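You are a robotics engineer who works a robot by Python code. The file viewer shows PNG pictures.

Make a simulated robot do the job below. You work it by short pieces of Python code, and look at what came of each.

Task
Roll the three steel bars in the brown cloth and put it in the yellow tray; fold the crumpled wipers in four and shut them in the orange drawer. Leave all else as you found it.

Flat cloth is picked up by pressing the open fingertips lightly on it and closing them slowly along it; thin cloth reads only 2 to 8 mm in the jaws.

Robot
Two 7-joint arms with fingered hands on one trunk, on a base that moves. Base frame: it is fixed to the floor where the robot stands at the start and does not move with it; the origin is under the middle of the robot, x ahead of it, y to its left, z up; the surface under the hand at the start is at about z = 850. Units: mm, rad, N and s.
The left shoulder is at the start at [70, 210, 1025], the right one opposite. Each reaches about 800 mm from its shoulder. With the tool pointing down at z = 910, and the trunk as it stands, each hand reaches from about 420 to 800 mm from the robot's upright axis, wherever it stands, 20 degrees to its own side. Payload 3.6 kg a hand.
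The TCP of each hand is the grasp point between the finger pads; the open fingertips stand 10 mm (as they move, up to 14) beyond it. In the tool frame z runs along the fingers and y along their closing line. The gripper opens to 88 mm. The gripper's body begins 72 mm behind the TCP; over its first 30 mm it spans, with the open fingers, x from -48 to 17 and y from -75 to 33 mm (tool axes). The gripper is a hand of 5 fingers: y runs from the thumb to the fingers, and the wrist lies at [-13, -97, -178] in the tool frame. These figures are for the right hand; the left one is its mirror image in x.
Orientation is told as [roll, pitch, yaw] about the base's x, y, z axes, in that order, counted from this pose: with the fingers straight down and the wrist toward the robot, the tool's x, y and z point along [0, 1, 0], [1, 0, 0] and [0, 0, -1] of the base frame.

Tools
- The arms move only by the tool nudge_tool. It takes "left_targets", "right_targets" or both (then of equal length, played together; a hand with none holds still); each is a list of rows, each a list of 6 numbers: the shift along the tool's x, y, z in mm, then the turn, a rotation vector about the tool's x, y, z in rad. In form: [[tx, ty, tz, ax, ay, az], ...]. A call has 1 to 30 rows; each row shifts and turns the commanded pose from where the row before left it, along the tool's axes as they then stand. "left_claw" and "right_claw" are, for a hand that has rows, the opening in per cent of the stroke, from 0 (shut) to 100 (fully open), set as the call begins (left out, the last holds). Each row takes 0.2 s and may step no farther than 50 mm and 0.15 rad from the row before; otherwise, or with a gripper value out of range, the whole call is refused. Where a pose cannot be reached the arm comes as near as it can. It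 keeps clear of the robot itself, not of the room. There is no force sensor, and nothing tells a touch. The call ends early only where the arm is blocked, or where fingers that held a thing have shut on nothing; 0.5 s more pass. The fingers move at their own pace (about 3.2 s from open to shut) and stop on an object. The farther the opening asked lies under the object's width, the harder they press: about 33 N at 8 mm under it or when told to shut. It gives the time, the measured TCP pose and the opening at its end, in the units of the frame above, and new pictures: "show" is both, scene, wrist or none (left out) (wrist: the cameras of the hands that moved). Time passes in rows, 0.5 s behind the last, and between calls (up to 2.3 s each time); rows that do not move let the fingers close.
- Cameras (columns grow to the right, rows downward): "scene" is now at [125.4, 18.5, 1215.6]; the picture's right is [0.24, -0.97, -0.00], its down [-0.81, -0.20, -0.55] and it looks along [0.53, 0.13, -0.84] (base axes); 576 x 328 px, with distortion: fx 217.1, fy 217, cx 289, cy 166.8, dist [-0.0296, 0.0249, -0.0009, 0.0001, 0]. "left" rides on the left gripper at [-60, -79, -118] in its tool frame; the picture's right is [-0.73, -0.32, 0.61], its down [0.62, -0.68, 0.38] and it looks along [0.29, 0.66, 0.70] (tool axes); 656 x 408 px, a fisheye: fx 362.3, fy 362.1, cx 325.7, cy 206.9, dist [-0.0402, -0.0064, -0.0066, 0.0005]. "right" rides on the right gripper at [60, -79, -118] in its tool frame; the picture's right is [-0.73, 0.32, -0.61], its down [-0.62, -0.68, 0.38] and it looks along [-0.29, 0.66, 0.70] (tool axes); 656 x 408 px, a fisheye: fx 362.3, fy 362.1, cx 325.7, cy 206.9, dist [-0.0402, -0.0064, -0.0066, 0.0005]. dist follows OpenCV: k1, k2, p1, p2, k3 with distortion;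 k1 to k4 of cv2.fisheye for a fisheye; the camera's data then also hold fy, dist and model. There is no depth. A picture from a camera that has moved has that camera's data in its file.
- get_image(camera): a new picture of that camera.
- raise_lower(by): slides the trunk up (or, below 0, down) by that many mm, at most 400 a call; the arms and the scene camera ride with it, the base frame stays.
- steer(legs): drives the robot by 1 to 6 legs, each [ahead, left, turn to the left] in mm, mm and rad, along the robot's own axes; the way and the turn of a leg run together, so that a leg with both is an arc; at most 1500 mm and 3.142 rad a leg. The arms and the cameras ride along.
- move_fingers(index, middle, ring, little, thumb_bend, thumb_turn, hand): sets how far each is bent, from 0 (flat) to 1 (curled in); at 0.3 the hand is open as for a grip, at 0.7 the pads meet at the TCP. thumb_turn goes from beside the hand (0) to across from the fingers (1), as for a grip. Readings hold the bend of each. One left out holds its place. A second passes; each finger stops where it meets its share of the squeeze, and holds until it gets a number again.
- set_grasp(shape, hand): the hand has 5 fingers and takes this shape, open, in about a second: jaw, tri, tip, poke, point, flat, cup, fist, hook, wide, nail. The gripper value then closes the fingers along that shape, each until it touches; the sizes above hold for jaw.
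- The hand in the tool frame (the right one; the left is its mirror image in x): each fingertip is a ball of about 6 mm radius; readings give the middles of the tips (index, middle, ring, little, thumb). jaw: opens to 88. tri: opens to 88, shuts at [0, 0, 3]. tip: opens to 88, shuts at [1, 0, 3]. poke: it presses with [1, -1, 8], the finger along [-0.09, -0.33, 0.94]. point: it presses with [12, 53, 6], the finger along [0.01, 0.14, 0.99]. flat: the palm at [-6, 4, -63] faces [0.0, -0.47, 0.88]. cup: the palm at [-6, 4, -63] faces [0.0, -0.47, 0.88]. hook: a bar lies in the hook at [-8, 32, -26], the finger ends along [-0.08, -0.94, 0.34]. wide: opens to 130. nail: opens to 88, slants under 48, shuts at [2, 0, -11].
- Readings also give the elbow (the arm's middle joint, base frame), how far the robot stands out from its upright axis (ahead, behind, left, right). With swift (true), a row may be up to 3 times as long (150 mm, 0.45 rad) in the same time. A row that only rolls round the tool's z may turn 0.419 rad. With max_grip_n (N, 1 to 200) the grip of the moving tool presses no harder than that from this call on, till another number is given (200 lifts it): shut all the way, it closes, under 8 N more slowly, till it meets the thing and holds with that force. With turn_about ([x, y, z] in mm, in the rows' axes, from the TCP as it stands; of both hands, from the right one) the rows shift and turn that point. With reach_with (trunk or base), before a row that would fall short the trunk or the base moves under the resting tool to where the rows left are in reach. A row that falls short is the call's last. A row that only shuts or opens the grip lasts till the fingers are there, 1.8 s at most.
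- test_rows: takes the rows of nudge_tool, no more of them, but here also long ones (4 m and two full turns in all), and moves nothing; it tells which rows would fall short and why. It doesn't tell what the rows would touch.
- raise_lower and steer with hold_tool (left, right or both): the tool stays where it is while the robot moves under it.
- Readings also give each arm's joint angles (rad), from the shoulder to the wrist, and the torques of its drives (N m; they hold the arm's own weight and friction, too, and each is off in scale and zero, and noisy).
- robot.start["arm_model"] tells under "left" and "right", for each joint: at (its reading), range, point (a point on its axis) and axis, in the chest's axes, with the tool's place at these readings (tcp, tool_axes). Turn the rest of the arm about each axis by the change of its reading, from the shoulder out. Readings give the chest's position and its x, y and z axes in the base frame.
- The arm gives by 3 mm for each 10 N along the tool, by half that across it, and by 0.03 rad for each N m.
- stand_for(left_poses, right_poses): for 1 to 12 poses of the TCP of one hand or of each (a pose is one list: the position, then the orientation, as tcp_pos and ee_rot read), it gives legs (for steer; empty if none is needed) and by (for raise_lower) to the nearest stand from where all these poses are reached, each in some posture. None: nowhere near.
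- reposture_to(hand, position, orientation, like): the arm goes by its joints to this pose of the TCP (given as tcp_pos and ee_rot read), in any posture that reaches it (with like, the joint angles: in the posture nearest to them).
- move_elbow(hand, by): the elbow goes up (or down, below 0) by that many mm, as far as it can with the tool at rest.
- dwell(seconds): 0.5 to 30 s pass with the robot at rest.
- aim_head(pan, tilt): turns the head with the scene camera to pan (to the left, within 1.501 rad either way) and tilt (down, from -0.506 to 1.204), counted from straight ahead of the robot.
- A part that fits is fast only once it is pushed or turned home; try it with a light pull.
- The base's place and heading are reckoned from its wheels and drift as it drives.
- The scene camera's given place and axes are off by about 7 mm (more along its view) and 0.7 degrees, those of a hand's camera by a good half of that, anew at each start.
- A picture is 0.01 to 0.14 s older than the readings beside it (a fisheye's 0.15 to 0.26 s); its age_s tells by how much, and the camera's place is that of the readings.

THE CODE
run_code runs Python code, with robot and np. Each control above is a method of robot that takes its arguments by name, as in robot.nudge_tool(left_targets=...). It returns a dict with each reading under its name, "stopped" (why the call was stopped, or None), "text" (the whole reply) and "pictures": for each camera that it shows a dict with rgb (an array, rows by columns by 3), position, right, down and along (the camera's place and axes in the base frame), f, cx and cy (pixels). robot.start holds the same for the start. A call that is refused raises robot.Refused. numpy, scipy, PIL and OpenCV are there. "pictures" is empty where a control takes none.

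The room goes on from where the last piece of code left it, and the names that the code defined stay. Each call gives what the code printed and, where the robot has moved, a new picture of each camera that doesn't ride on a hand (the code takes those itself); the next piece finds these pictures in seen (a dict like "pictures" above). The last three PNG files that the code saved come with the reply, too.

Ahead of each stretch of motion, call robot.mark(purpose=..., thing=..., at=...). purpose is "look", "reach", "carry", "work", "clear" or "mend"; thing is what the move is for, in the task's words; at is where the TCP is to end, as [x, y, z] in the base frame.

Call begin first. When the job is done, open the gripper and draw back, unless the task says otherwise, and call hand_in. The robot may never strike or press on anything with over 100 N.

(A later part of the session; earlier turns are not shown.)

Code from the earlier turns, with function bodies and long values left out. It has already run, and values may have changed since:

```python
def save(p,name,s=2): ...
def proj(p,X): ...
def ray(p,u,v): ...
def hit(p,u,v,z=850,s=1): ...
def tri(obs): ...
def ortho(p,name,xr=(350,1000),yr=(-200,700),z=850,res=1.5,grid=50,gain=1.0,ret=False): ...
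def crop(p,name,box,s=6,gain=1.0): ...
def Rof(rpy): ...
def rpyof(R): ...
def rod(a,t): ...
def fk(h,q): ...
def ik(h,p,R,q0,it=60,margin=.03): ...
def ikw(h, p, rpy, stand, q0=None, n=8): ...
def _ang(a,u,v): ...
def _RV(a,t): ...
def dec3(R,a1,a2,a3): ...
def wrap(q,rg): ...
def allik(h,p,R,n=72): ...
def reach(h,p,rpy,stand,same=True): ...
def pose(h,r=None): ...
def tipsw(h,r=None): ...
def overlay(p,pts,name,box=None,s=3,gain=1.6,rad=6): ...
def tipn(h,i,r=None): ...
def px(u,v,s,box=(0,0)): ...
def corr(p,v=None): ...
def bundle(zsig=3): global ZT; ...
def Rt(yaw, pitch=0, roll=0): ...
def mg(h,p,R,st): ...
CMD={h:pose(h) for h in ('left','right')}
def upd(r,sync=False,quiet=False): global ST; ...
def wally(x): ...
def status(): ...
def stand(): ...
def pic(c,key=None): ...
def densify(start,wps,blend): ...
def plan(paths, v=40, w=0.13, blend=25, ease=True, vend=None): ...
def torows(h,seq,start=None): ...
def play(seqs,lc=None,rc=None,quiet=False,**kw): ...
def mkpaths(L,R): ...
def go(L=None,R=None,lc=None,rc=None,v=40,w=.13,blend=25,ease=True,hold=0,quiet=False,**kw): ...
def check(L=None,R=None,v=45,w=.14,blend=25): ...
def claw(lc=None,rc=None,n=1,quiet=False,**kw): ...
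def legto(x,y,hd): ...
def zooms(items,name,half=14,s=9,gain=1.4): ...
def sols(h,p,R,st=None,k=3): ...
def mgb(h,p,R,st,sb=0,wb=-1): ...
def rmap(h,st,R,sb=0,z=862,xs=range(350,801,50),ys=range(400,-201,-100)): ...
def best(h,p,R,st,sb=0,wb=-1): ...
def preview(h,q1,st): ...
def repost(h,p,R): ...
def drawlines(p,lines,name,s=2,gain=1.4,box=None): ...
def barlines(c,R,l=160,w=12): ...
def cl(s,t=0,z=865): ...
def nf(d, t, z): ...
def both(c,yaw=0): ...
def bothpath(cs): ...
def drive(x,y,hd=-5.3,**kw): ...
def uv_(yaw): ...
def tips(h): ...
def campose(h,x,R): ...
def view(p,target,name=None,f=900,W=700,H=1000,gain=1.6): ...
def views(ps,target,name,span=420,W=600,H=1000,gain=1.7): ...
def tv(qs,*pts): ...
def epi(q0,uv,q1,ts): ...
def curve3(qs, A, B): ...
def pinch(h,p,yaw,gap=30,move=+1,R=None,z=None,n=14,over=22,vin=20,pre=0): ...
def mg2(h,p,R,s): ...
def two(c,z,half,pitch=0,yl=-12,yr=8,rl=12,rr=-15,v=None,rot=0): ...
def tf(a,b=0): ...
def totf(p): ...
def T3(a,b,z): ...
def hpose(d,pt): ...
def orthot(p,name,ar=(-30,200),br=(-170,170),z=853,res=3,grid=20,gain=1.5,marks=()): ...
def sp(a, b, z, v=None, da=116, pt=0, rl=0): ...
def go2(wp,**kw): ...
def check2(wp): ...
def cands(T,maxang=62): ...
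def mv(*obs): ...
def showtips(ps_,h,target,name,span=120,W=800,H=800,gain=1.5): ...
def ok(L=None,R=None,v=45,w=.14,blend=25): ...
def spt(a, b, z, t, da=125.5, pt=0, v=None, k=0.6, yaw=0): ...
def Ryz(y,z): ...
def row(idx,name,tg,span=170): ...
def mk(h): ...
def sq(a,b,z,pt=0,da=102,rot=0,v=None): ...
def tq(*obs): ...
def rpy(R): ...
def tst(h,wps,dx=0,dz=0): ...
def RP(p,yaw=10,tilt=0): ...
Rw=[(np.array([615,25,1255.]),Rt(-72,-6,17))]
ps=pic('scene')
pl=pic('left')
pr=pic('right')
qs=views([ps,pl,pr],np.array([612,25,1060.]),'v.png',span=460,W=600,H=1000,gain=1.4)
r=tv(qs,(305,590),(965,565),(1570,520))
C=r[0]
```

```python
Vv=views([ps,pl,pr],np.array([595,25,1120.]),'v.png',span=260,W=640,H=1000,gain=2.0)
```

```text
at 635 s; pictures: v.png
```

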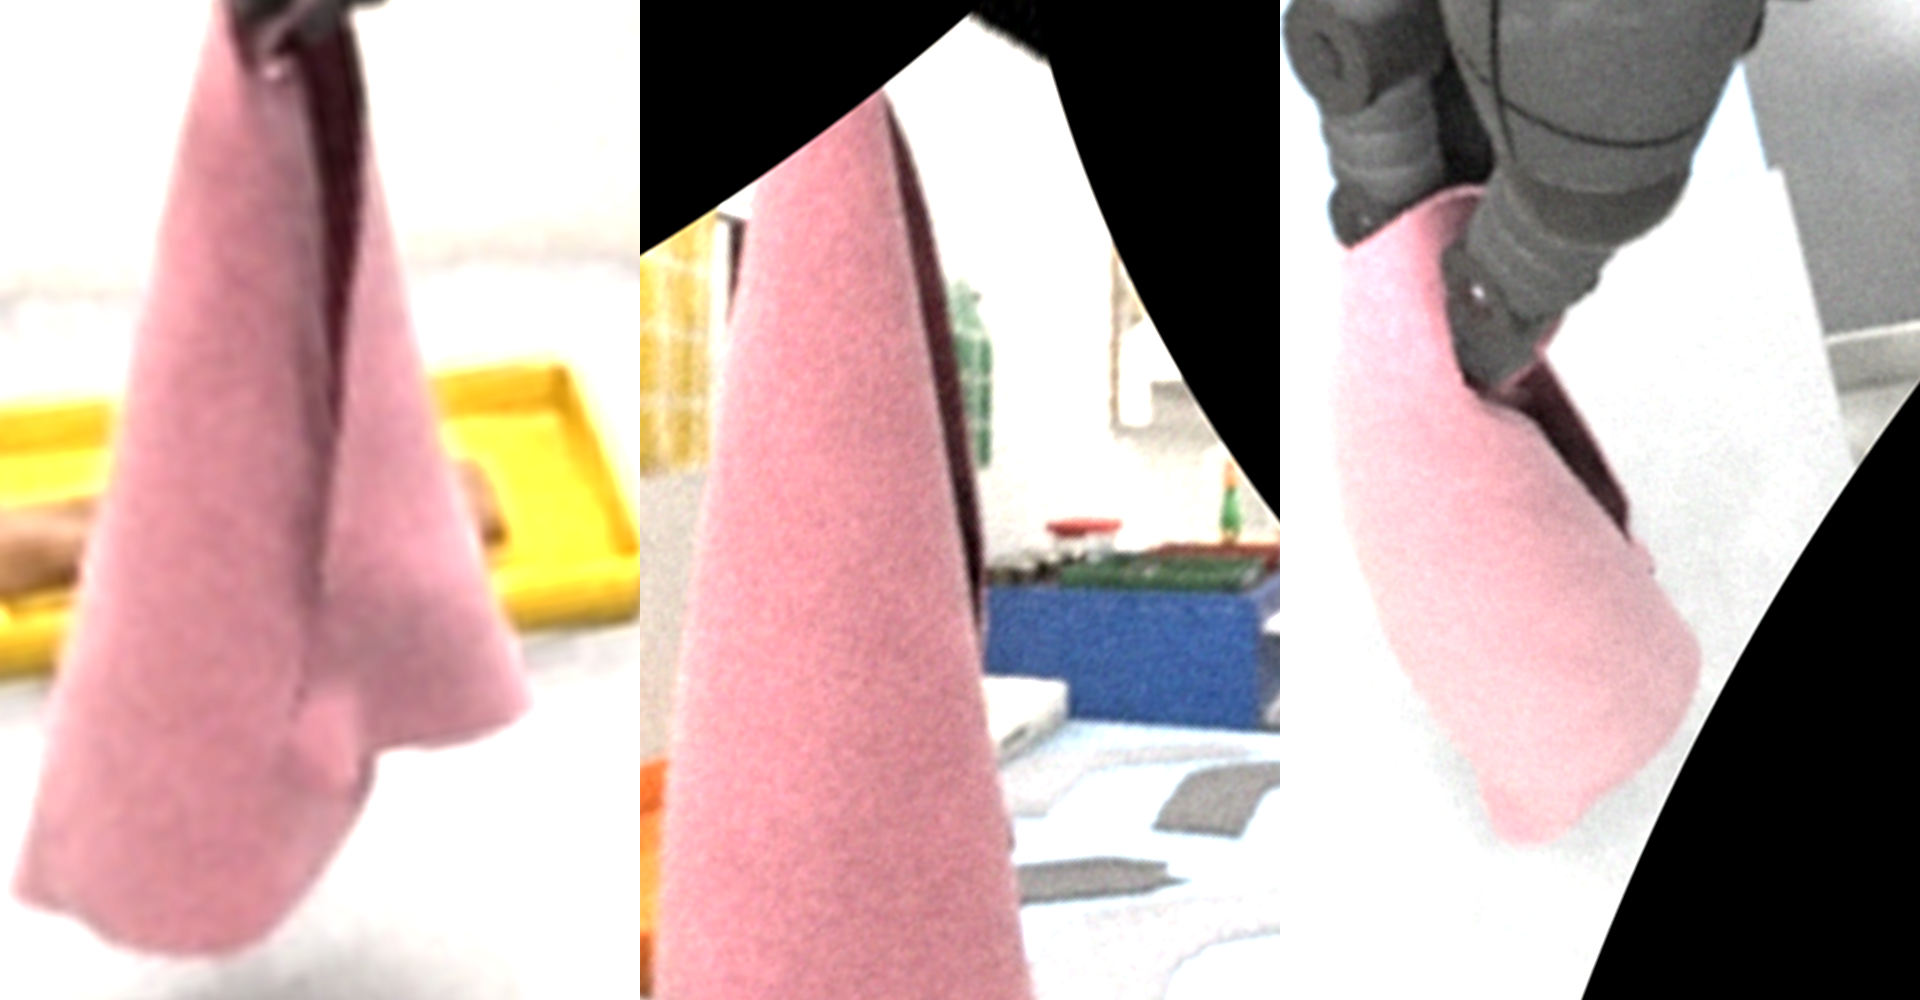

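```python
SH=[(366,100),(364,180),(355,280),(343,400),(330,500),(322,590),(305,690),(298,750),(330,785),(358,780)]
H=curve3(Vv,[(905,125),(928,210),(950,300),(968,400),(980,500),(986,580),(984,640)],SH); print(H.round(0))
H2=curve3(Vv,[(1542,357),(1575,415),(1605,465),(1628,505),(1632,535),(1648,555),(1651,572)],SH); print(H2.round(0))
print('tip',tv(Vv,(352,783),(1012,848),(1651,572)))
print('far lobe',tv(qs,(440,547),(965,565)))
SW=[(300,80),(318,200),(328,330),(330,430)]
W=curve3(Vv,[(893,140),(910,250),(930,380),(950,480)],SW); print(W.round(0))
print('B wall bottom bulge',tv(qs,(235,695),(980,695)), tv(qs,(235,695),(1585,600)))
```

```text
[[ 615.    9. 1222.    0.]
 [ 608.   12. 1198.    0.]
 [ 600.   16. 1173.    0.]
 [ 594.   20. 1146.    0.]
 [ 590.   24. 1120.    0.]
 [ 588.   26. 1100.    0.]
 [ 588.   28. 1084.    0.]]
[[ 604.   13. 1193.    0.]
 [ 598.   17. 1165.    0.]
 [ 593.   21. 1138.    0.]
 [ 587.   25. 1109.    0.]
 [ 586.   28. 1084.    0.]
 [ 578.   25. 1033.    0.]
 [ 580.   34. 1051.    0.]]
tip (array([ 579.5,   25.2, 1030.4]), [5.7, 1.5, 5.4])
far lobe (array([ 601.6,  -42.8, 1016.6]), [6.9, 6.9])
[[ 614.   23. 1215.    0.]
 [ 610.   21. 1186.    0.]
 [ 605.   20. 1152.    0.]
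 [ 603.   19. 1129.    5.]]
B wall bottom bulge (array([563.6,  66.9, 989.9]), [0.1, 0.1]) (array([566.8,  66.5, 986. ]), [0.2, 0.2])
at 635 s; pictures: none, as the robot has not moved
```

```python
for pos in ([640,10,1255.],):
  for yw in (0,25,50):
    print(pos,yw,[(pt,rl,mg2('right',np.array(pos),Rt(yw,pt,rl),stand())) for pt,rl in [(45,-15),(45,-35),(60,-20),(60,-35)]])
for yw in (10,25):
  print(tst('right',[(np.array([625,15,1258.]),Rt(-25,10,5)),(np.array([640,10,1258.]),Rt(yw,55,-30))]))
```

```text
[640, 10, 1255.0] 0 [(45, -15, (0.22, 0.22)), (45, -35, (0.02, 0.02)), (60, -20, (0.23, 0.23)), (60, -35, (0.03, 0.03))]
[640, 10, 1255.0] 25 [(45, -15, (0.59, 0.07)), (45, -35, (0.25, 0.12)), (60, -20, (0.52, -1.0)), (60, -35, (0.45, 0.18))]
[640, 10, 1255.0] 50 [(45, -15, (0.77, 0.5)), (45, -35, (0.61, 0.14)), (60, -20, (0.68, 0.46)), (60, -35, (0.58, 0.18))]
every row is in reach
every row is in reach
at 638 s; pictures: scene
```

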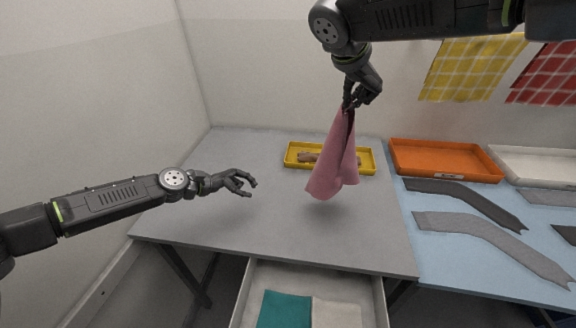

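```python
Rw=[(np.array([622,20,1258.]),Rt(-25,10,3)),(np.array([630,25,1258.]),Rt(22,55,-30))]
ok(R=Rw)
robot.mark(purpose='work',thing='pink wiper',at=[630,25,1258])
go(R=Rw,v=30,w=.13,max_grip_n=6)
r=robot.dwell(seconds=1.0); upd(r,quiet=True)
ps=pic('scene'); pl=pic('left'); pr=pic('right')
qs=views([ps,pl,pr],np.array([635,25,1070.]),'v.png',span=460,W=600,H=1000,gain=1.4)
print(tips('right'))
```

```text
L [ 574.1  270.3 1010.5] rpy [-57.9  -0.2  -8.2] err [-0.9  0.3  0.5] 0.3 gap 25.3 elb [262.0, 588.0, 1187.0] q [ 1.1   1.17 -1.46  1.71  2.42 -0.33  0.01]
R [ 628.1   26.  1258.3] rpy [-29.7 -55.   21.8] err [-1.9  1.   0.3] 0.2 gap 0.0 elb [290.0, -167.0, 1447.0] q [ 2.34  0.25 -2.39  1.99  0.24 -1.29  2.06]
base [17.4, 125.3, -0.092] chest z 1251.7 out [630.0, 270.0, 550.0, 330.0] t 644.5
[[8.3, 0.4, 2.4], [-7.2, 1.8, 4.6], [0.2, -7.9, 3.7]]
at 646 s; pictures: scene, v.png
```

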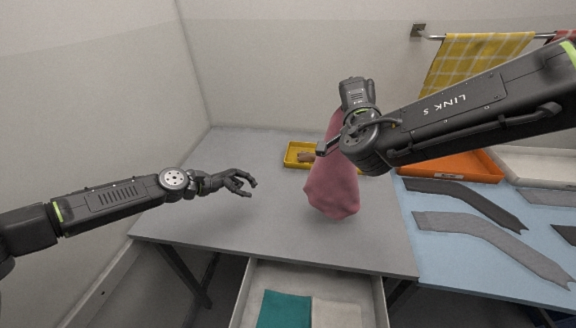

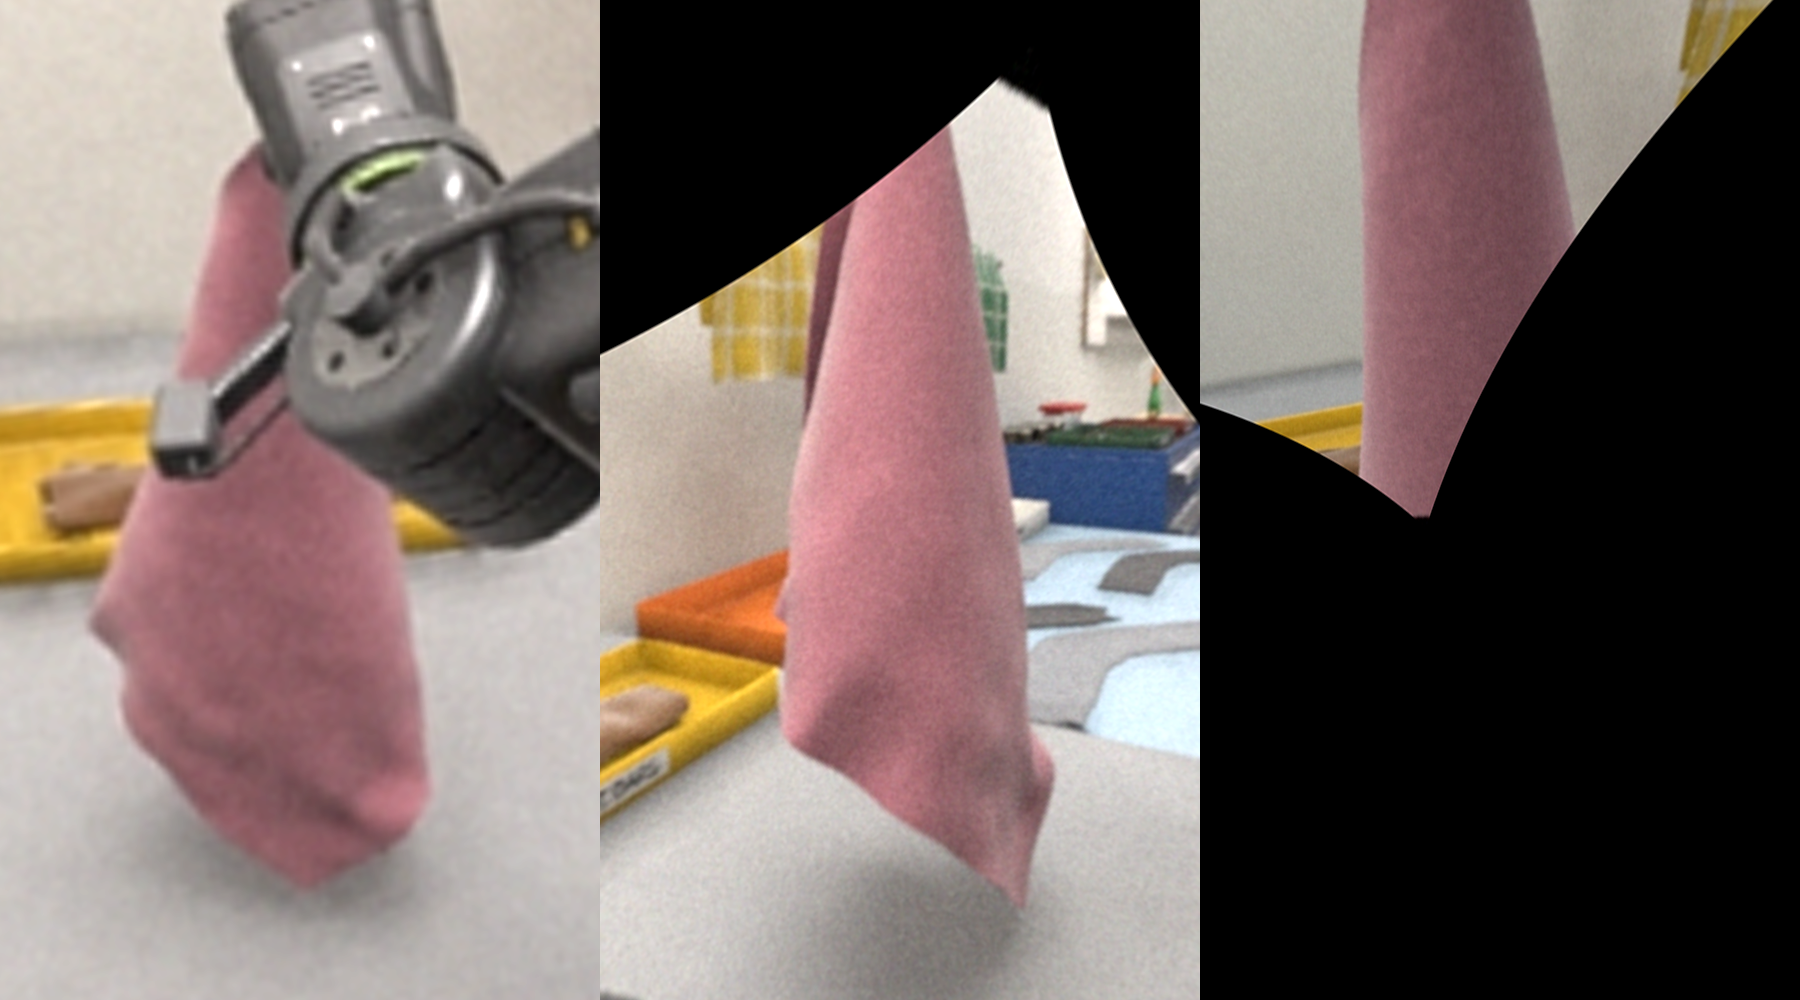

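```python
Rw=[(np.array([600,50,1258.]),Rt(100,55,-30))]
ok(R=Rw)
robot.mark(purpose='work',thing='pink wiper',at=[600,50,1258])
go(R=Rw,v=30,w=.13,max_grip_n=6)
r=robot.dwell(seconds=1.0); upd(r,quiet=True)
ps=pic('scene'); pl=pic('left'); pr=pic('right')
qs=views([ps,pl,pr],np.array([600,60,1070.]),'v.png',span=460,W=600,H=1000,gain=1.5)
print(tips('right'))
```

```text
L [ 574.   269.7 1010.7] rpy [-57.9  -0.3  -8.2] err [-1.  -0.3  0.7] 0.4 gap 25.3 elb [262.0, 588.0, 1188.0] q [ 1.09  1.17 -1.46  1.71  2.42 -0.32  0.  ]
R [ 597.8   50.  1258.1] rpy [-29.9 -55.1  99.9] err [-2.2  0.   0.1] 0.1 gap 0.0 elb [305.0, -252.9, 1151.0] q [ 1.11  0.54 -0.73  1.44 -0.82  0.88  1.82]
base [17.4, 125.3, -0.092] chest z 1252.3 out [620.0, 270.0, 550.0, 430.0] t 652.0
[[8.3, 0.4, 2.4], [-7.2, 1.8, 4.6], [0.2, -7.9, 3.7]]
at 654 s; pictures: scene, v.png
```

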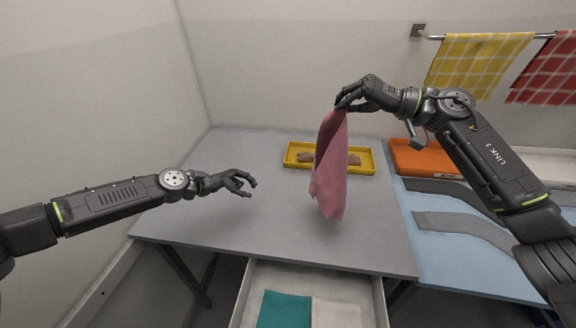

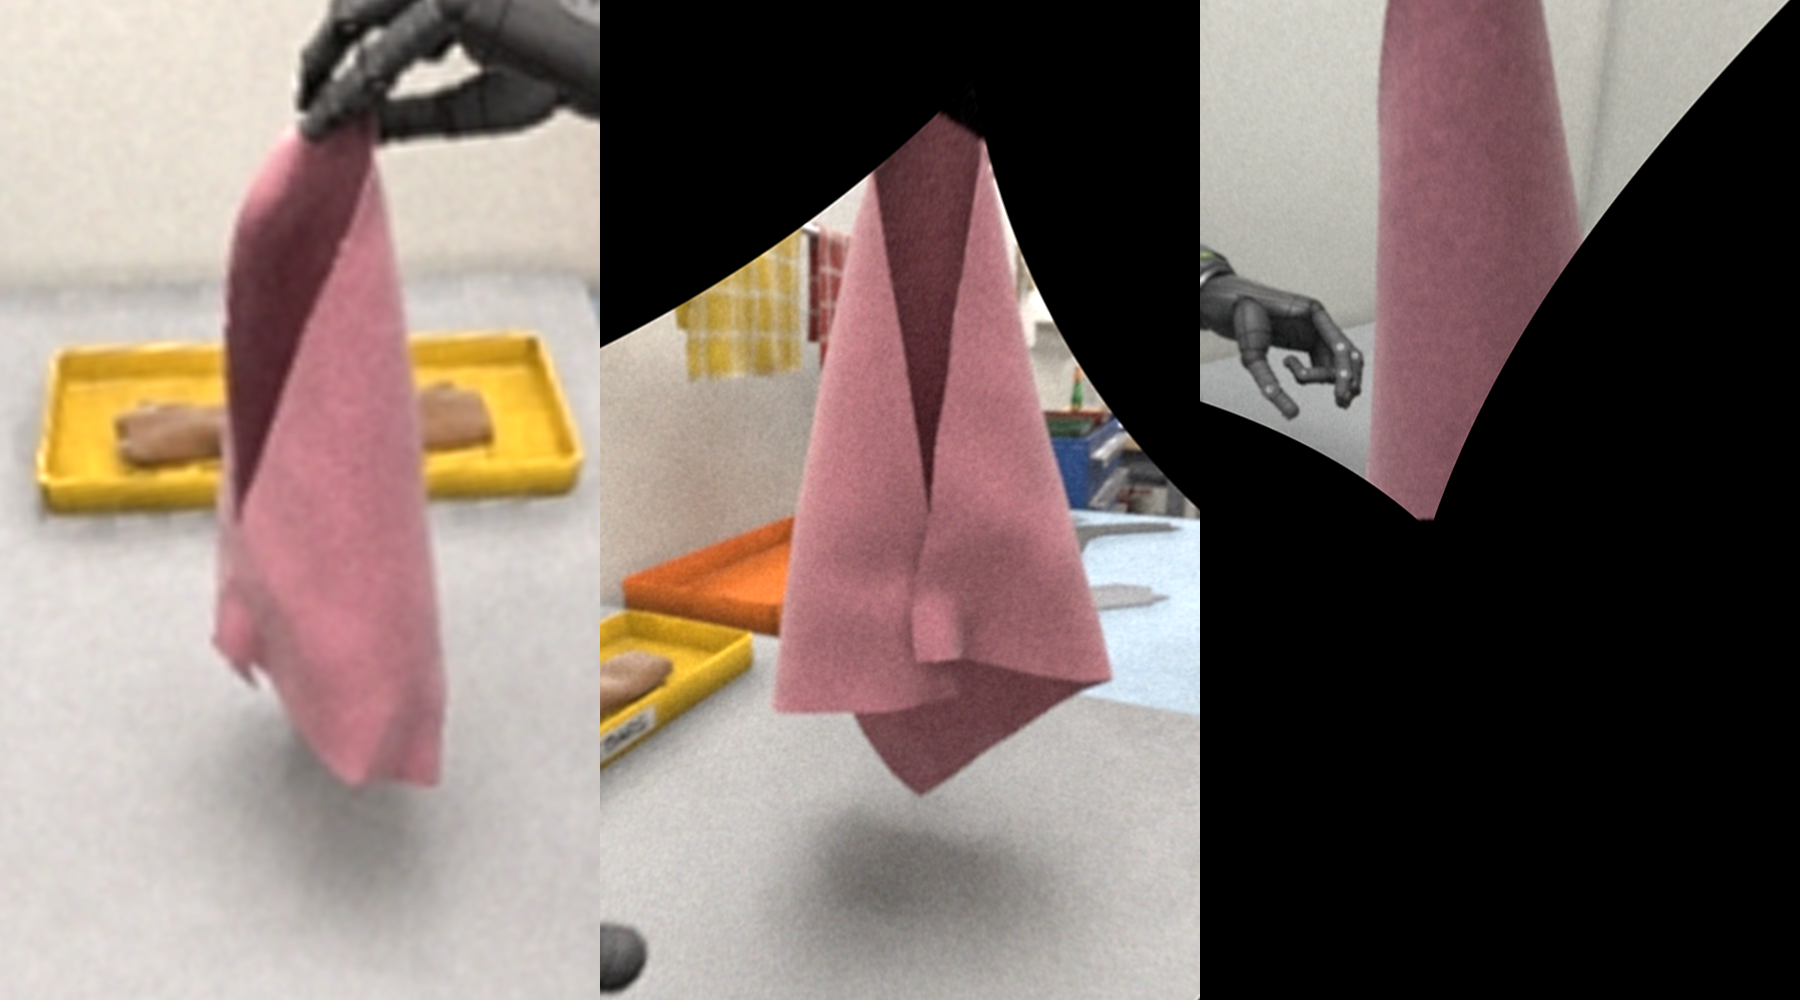

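```python
r=tv(qs,(213,640),(917,661)); print(r,np.linalg.norm(r[0]-pose('right')[0])); C=r[0]
r=tv(qs,(255,685),(957,695)); print(r,np.linalg.norm(r[0]-pose('right')[0]))
Vv=views([ps,pl],C+[0,0,30],'v.png',span=190,W=900,H=1000,gain=1.7)
```

```text
(array([ 576.2,  105.2, 1011.9]), [2.2, 2.2]) 253.4057023825629
(array([563.8,  87.2, 990.5]), [2.0, 2.0]) 272.5665606783049
at 654 s; pictures: v.png
```

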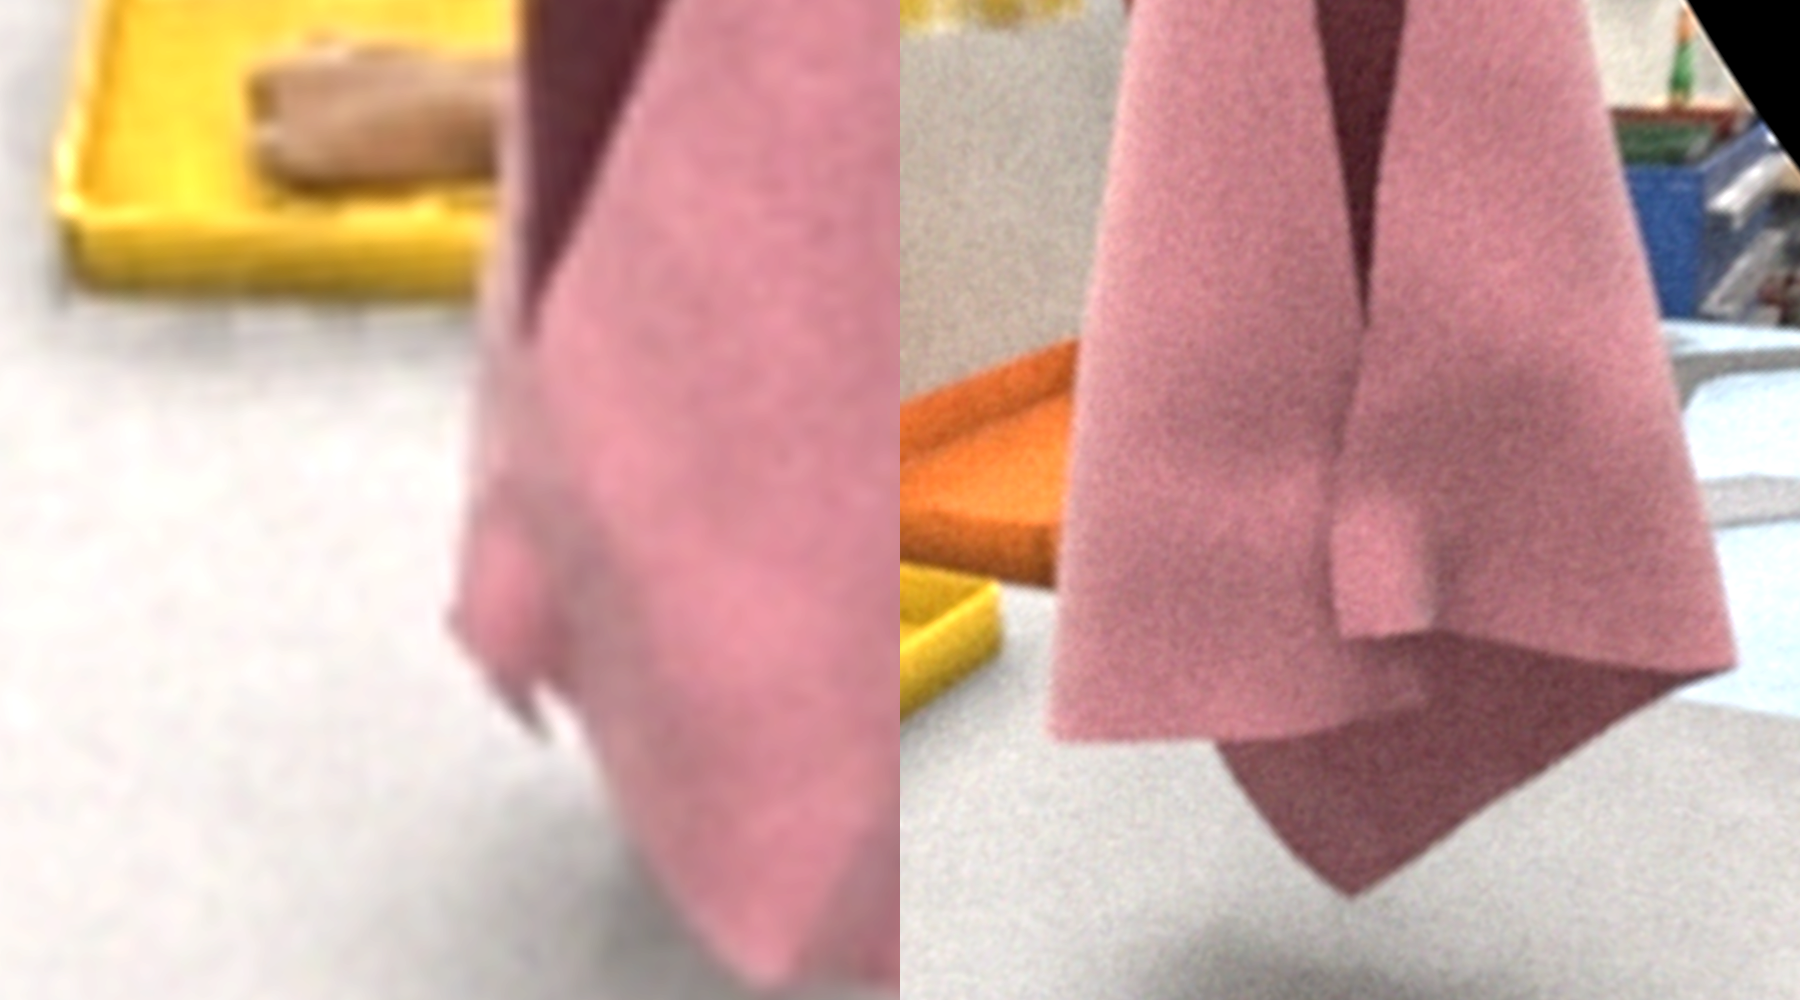

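```python
for nm,a in [('Dtip',(1342,636)),('Dkink',(1437,628)),('Btip',(1425,697)),('Blobe',(1052,740)),('Dlobe',(1738,665))]:
    print(nm,[(b,tv(Vv,a,b)) for b in [(447,620),(490,660),(520,682),(545,640),(548,745),(775,985)] if tv(Vv,a,b)[1][0]<3.5])
SD=[(675,0),(620,130),(570,250),(535,330),(525,420),(490,490),(475,560),(485,640),(520,682)]
print(curve3(Vv,[(1407,10),(1390,130),(1372,260),(1355,400),(1333,490),(1332,570),(1342,634)],SD).round(0))
SB=[(528,0),(525,150),(522,300),(525,345)]
print(curve3(Vv,[(1315,10),(1332,120),(1350,240),(1365,320)],SB).round(0))
print(curve3(qs,[(985,150),(972,230),(958,320),(945,400)],[(372,160),(350,230),(315,320),(285,400),(245,510)]).round(0))
print(curve3(qs,[(875,185),(888,270),(903,350),(917,430)],[(245,200),(232,260),(227,350),(230,450),(240,520)]).round(0))
```

```text
Dtip [((447, 620), (array([ 576.1,  105.7, 1012. ]), [2.3, 2.3]))]
Dkink [((447, 620), (array([ 560.5,  107. , 1020.8]), [3.2, 3.2])), ((490, 660), (array([ 560.1,   98.4, 1014.3]), [0.2, 0.2])), ((520, 682), (array([ 560.2,   92.3, 1010.2]), [2.1, 2.1])), ((545, 640), (array([ 564.3,   87.6, 1011.2]), [2.2, 2.2]))]
Btip [((520, 682), (array([565.5,  92.3, 997.6]), [2.4, 2.4]))]
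Blobe []
Dlobe [((775, 985), (array([500.8,  48.6, 989.9]), [2.2, 2.2]))]
[[ 573.   77. 1130.    0.]
 [ 575.   83. 1109.    0.]
 [ 576.   90. 1085.    0.]
 [ 579.   91. 1058.    0.]
 [ 582.   96. 1040.    0.]
 [ 582.   99. 1025.    0.]
 [ 580.   99. 1011.    0.]]
[[ 587.   91. 1130.    0.]
 [ 584.   92. 1111.    0.]
 [ 580.   92. 1089.    0.]
 [ 579.   91. 1075.    2.]]
[[ 566.   50. 1219.    0.]
 [ 569.   60. 1186.    0.]
 [ 572.   70. 1149.    0.]
 [ 574.   80. 1117.    0.]]
[[ 601.   87. 1199.    0.]
 [ 595.   90. 1167.    0.]
 [ 588.   92. 1137.    0.]
 [ 582.   92. 1105.    0.]]
at 654 s; pictures: none, as the robot has not moved
```

```python
RL=Rt(-38,0,-68); PP=np.array([565.5,96.5,1025.]); tg=PP-3*RL[:,2]+4*RL[:,1]
P1=tg-36*RL[:,2]
print(mg2('left',tg,RL,stand()),tg,P1)
Lw=[(np.array([612,190,1045.]),Rt(-28,0,-65)),(P1,RL)]
ok(L=Lw+[(tg,RL)])
robot.mark(purpose='reach',thing='pink wiper',at=list(map(float,tg)))
go(L=Lw,lc=32,v=26,blend=12,max_grip_n=6)
ps=pic('scene'); pl=pic('left')
Vz=showtips([ps,pl],'left',PP,'v.png',span=130,W=900,H=800,gain=1.6)
```

```text
(0.51, 0.48) [ 570.36453715   96.22924664 1026.12381978] [ 590.91446683  122.53195717 1039.60965714]
L [ 590.8  122.4 1040. ] rpy [-67.9  -0.4 -38. ] err [-0.1 -0.1  0.4] 0.4 gap 30.1 elb [362.0, 458.0, 1138.0] q [ 1.1   0.6  -1.24  1.16  2.47 -0.94 -0.16]
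R [ 598.3   50.1 1258.3] rpy [-29.8 -55.1  99.9] err [-1.7  0.1  0.3] 0.2 gap 0.0 elb [305.0, -253.0, 1151.0] q [ 1.12  0.54 -0.73  1.44 -0.82  0.87  1.83]
base [17.4, 125.3, -0.092] chest z 1250.9 out [640.0, 270.0, 440.0, 430.0] t 658.3
at 659 s; pictures: scene, v.png
```

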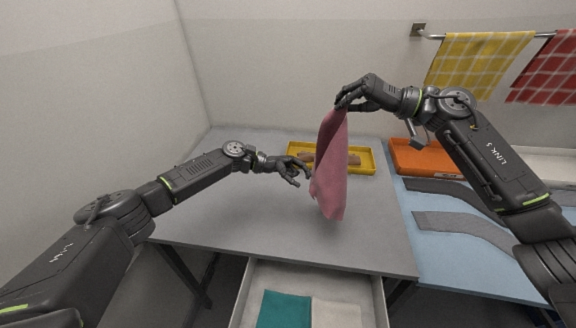

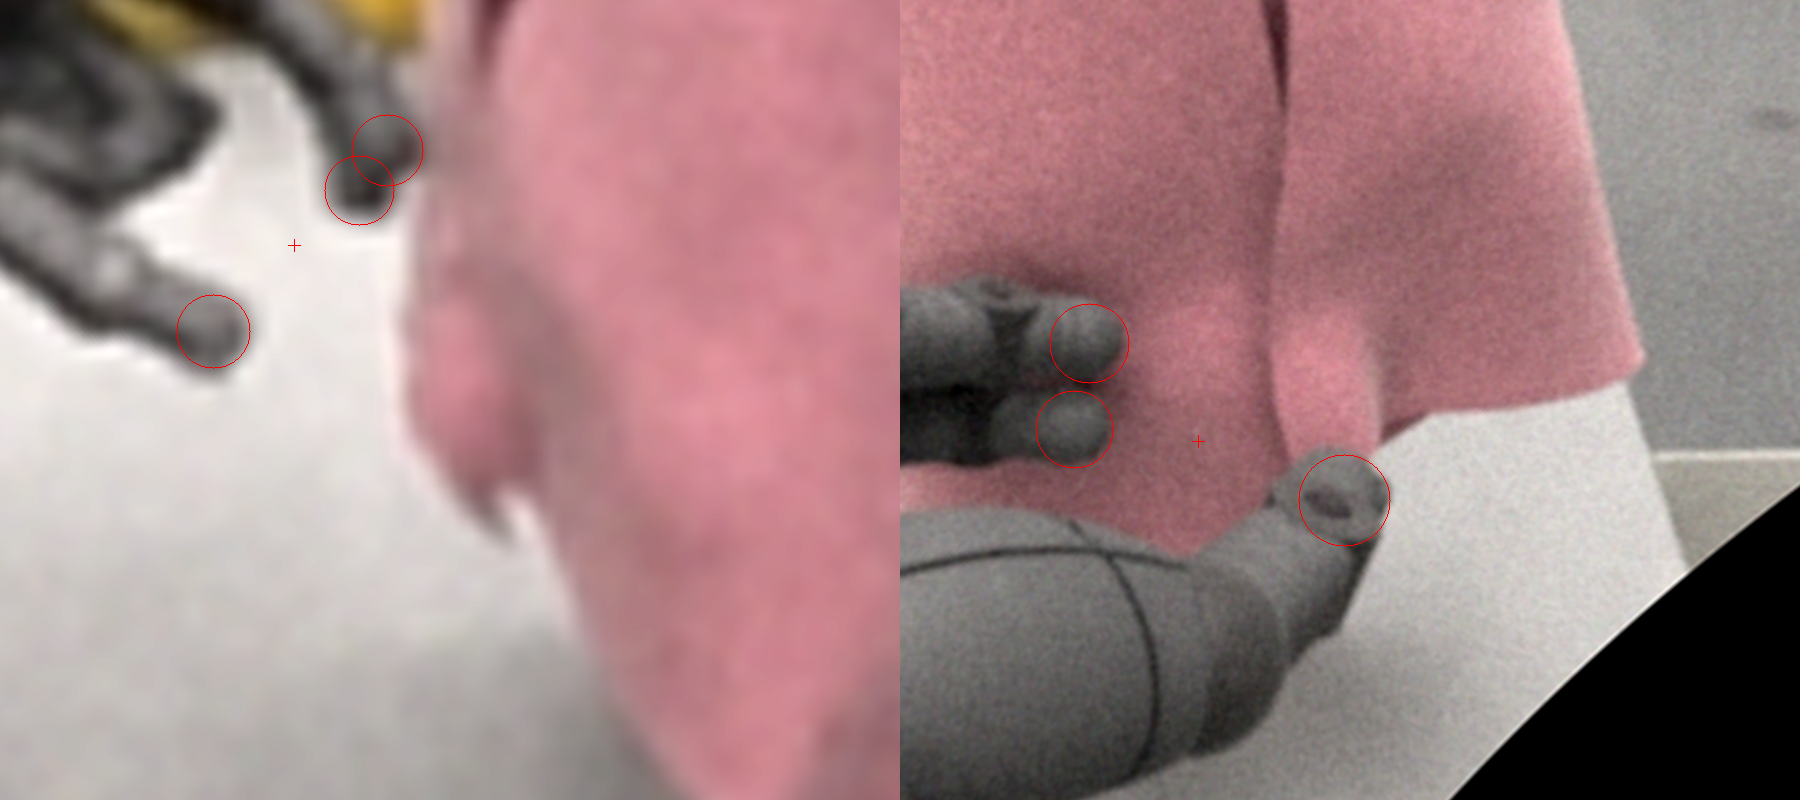

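```python
go(L=[(tg,RL)],v=10,max_grip_n=6)
ps=pic('scene'); pl=pic('left')
Vz=showtips([ps,pl],'left',PP,'v.png',span=130,W=900,H=800,gain=1.6)
```

```text
L [ 570.4   95.9 1026.2] rpy [-67.9  -0.3 -38. ] err [ 0.  -0.3  0.1] 0.3 gap 30.1 elb [358.0, 456.0, 1127.0] q [ 1.06  0.6  -1.25  1.25  2.44 -0.84 -0.13]
R [ 598.3   50.  1258.3] rpy [-29.8 -55.1  99.9] err [-1.7  0.   0.3] 0.2 gap 0.0 elb [305.0, -253.0, 1151.0] q [ 1.12  0.54 -0.73  1.44 -0.82  0.87  1.83]
base [17.4, 125.3, -0.092] chest z 1250.9 out [620.0, 270.0, 430.0, 430.0] t 660.1
at 661 s; pictures: scene, v.png
```

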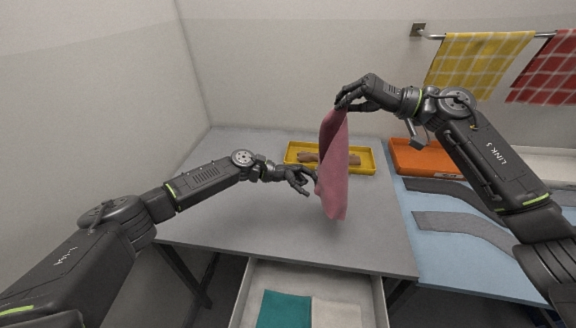

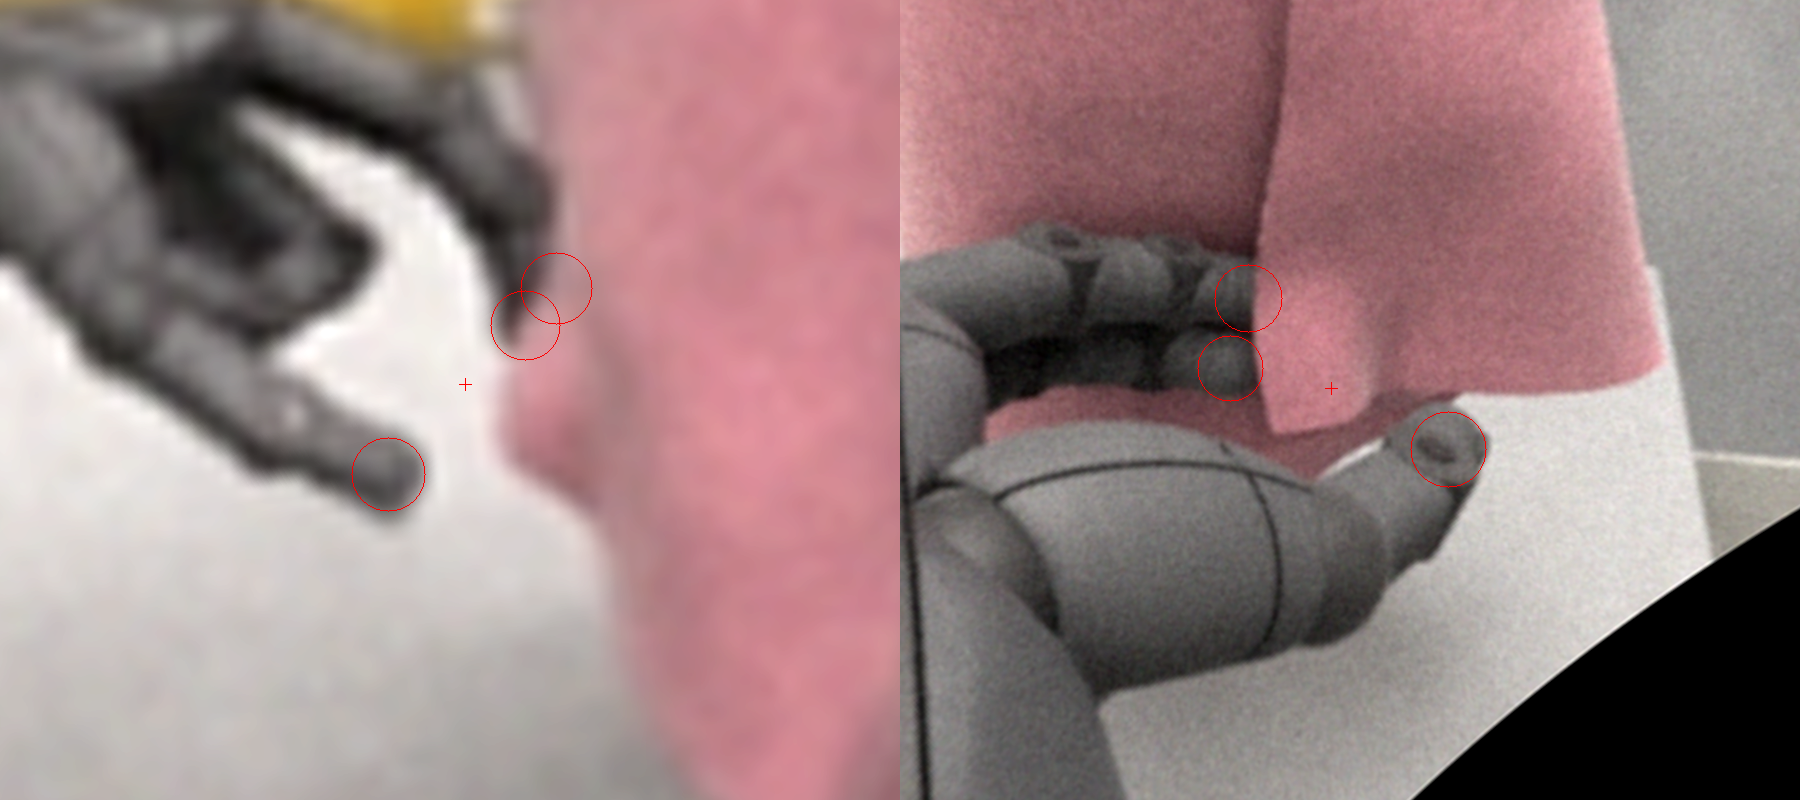

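```python
x,R=pose('left')
for nm,pts in [('tip',[(505,455),(1273,433)]),('kink',[(590,515),(1372,405)]),('kink2',[(560,495),(1372,405)])]:
    r=tv(Vz,*pts); print(nm,r,(R.T@(r[0]-x)).round(1))
Hh=curve3(Vz,[(1262,370),(1255,300),(1262,220),(1275,130)],[(505,455),(503,400),(520,340),(545,280),(560,200),(555,120),(535,40)]); print(Hh.round(0)); print(((Hh[:,:3]-x)@R).round(1))
print(tips('left'))
```

```text
tip (array([ 578.1,   84.6, 1002. ]), [3.7, 3.7]) [20.9 12.9 13. ]
kink (array([ 561.2,   72.8, 1001.5]), [1.4, 1.4]) [13.9  6.8 31.4]
kink2 (array([ 561.3,   78. , 1006.4]), [1.1, 1.1]) [10.9  3.7 25.7]
[[ 581.   84. 1020.    0.]
 [ 582.   80. 1033.    0.]
 [ 580.   78. 1048.    0.]
 [ 578.   78. 1063.    0.]]
[[  4.5  16.    4.7]
 [ -7.9  19.1   2.3]
 [-22.5  18.7  -1. ]
 [-37.6  16.5  -5.2]]
[[-6.8, 21.9, 4.1], [6.5, 21.7, 3.2], [-0.4, -23.3, 3.5]]
at 661 s; pictures: none, as the robot has not moved
```

```python
tg=CMD['left'][0]+np.array([-18,-9,-5.])
go(L=[(tg,RL)],v=10,lc=26,max_grip_n=6,quiet=True)
ps=pic('scene'); pl=pic('left')
Vz=showtips([ps,pl],'left',tg,'v.png',span=130,W=900,H=800,gain=1.6); print(tips('left'))
```

```text
[[-7.1, 19.1, 3.1], [7.0, 19.3, 3.2], [-0.5, -20.1, 1.7]]
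at 664 s; pictures: scene, v.png
```

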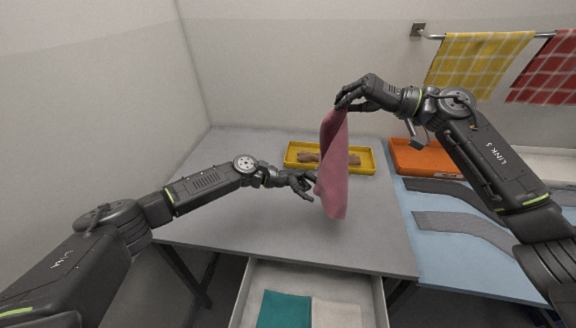

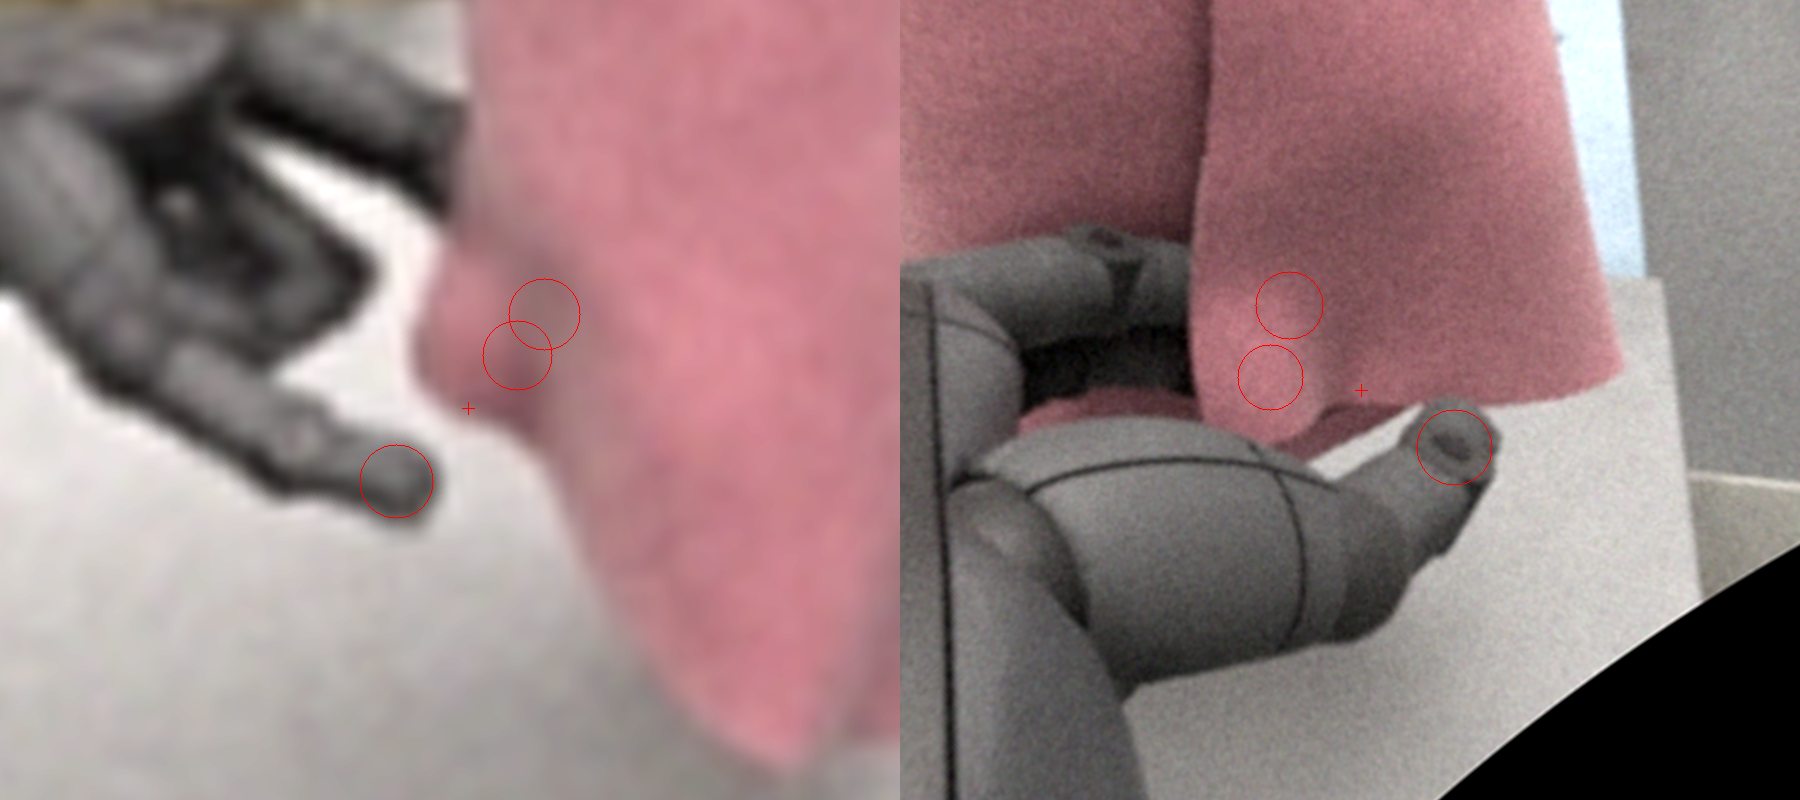

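```python
import inspect
status()
pl=pic('left'); ps=pic('scene'); pr=pic('right')
save(pl,'l.png') if False else None
from PIL import Image
Image.fromarray(pl['rgb']).resize((1312,816),Image.LANCZOS).save('l.png')
Image.fromarray(ps['rgb']).resize((1152,656),Image.LANCZOS).save('s.png')
Image.fromarray(pr['rgb']).resize((1312,816),Image.LANCZOS).save('r.png')
print(tg, pose('left'), CMD['left'])
```

```text
L [ 552.4   86.5 1021.8] rpy [-67.9  -0.3 -37.9] err [ 0.  -0.7  0.7] 0.3 gap 26.9 elb [352.0, 463.0, 1123.0] q [ 1.03  0.62 -1.26  1.34  2.41 -0.78 -0.1 ]
R [ 598.3   50.  1258.3] rpy [-29.8 -55.1  99.9] err [-1.7  0.   0.3] 0.2 gap 0.0 elb [305.0, -253.0, 1151.0] q [ 1.12  0.54 -0.73  1.44 -0.82  0.88  1.83]
base [17.4, 125.3, -0.092] chest z 1250.9 out [620.0, 270.0, 440.0, 430.0] t 663.2
[ 552.36453715   87.22924664 1021.12381978] (array([ 552.4,   86.5, 1021.8]), array([[ 0.234668  ,  0.78936885, -0.56729864],
       [ 0.29419698, -0.61389886, -0.7325137 ],
       [-0.92648749,  0.00499998, -0.37629235]])) (array([ 552.36453715,   87.22924664, 1021.12381978]), array([[ 2.30630848e-01,  7.88010754e-01, -5.70831380e-01],
       [ 2.95194024e-01, -6.15661475e-01, -7.30630848e-01],
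       [-9.27183855e-01,  5.55111512e-17, -3.74606593e-01]]))
at 665 s; pictures: l.png, s.png, r.png
```

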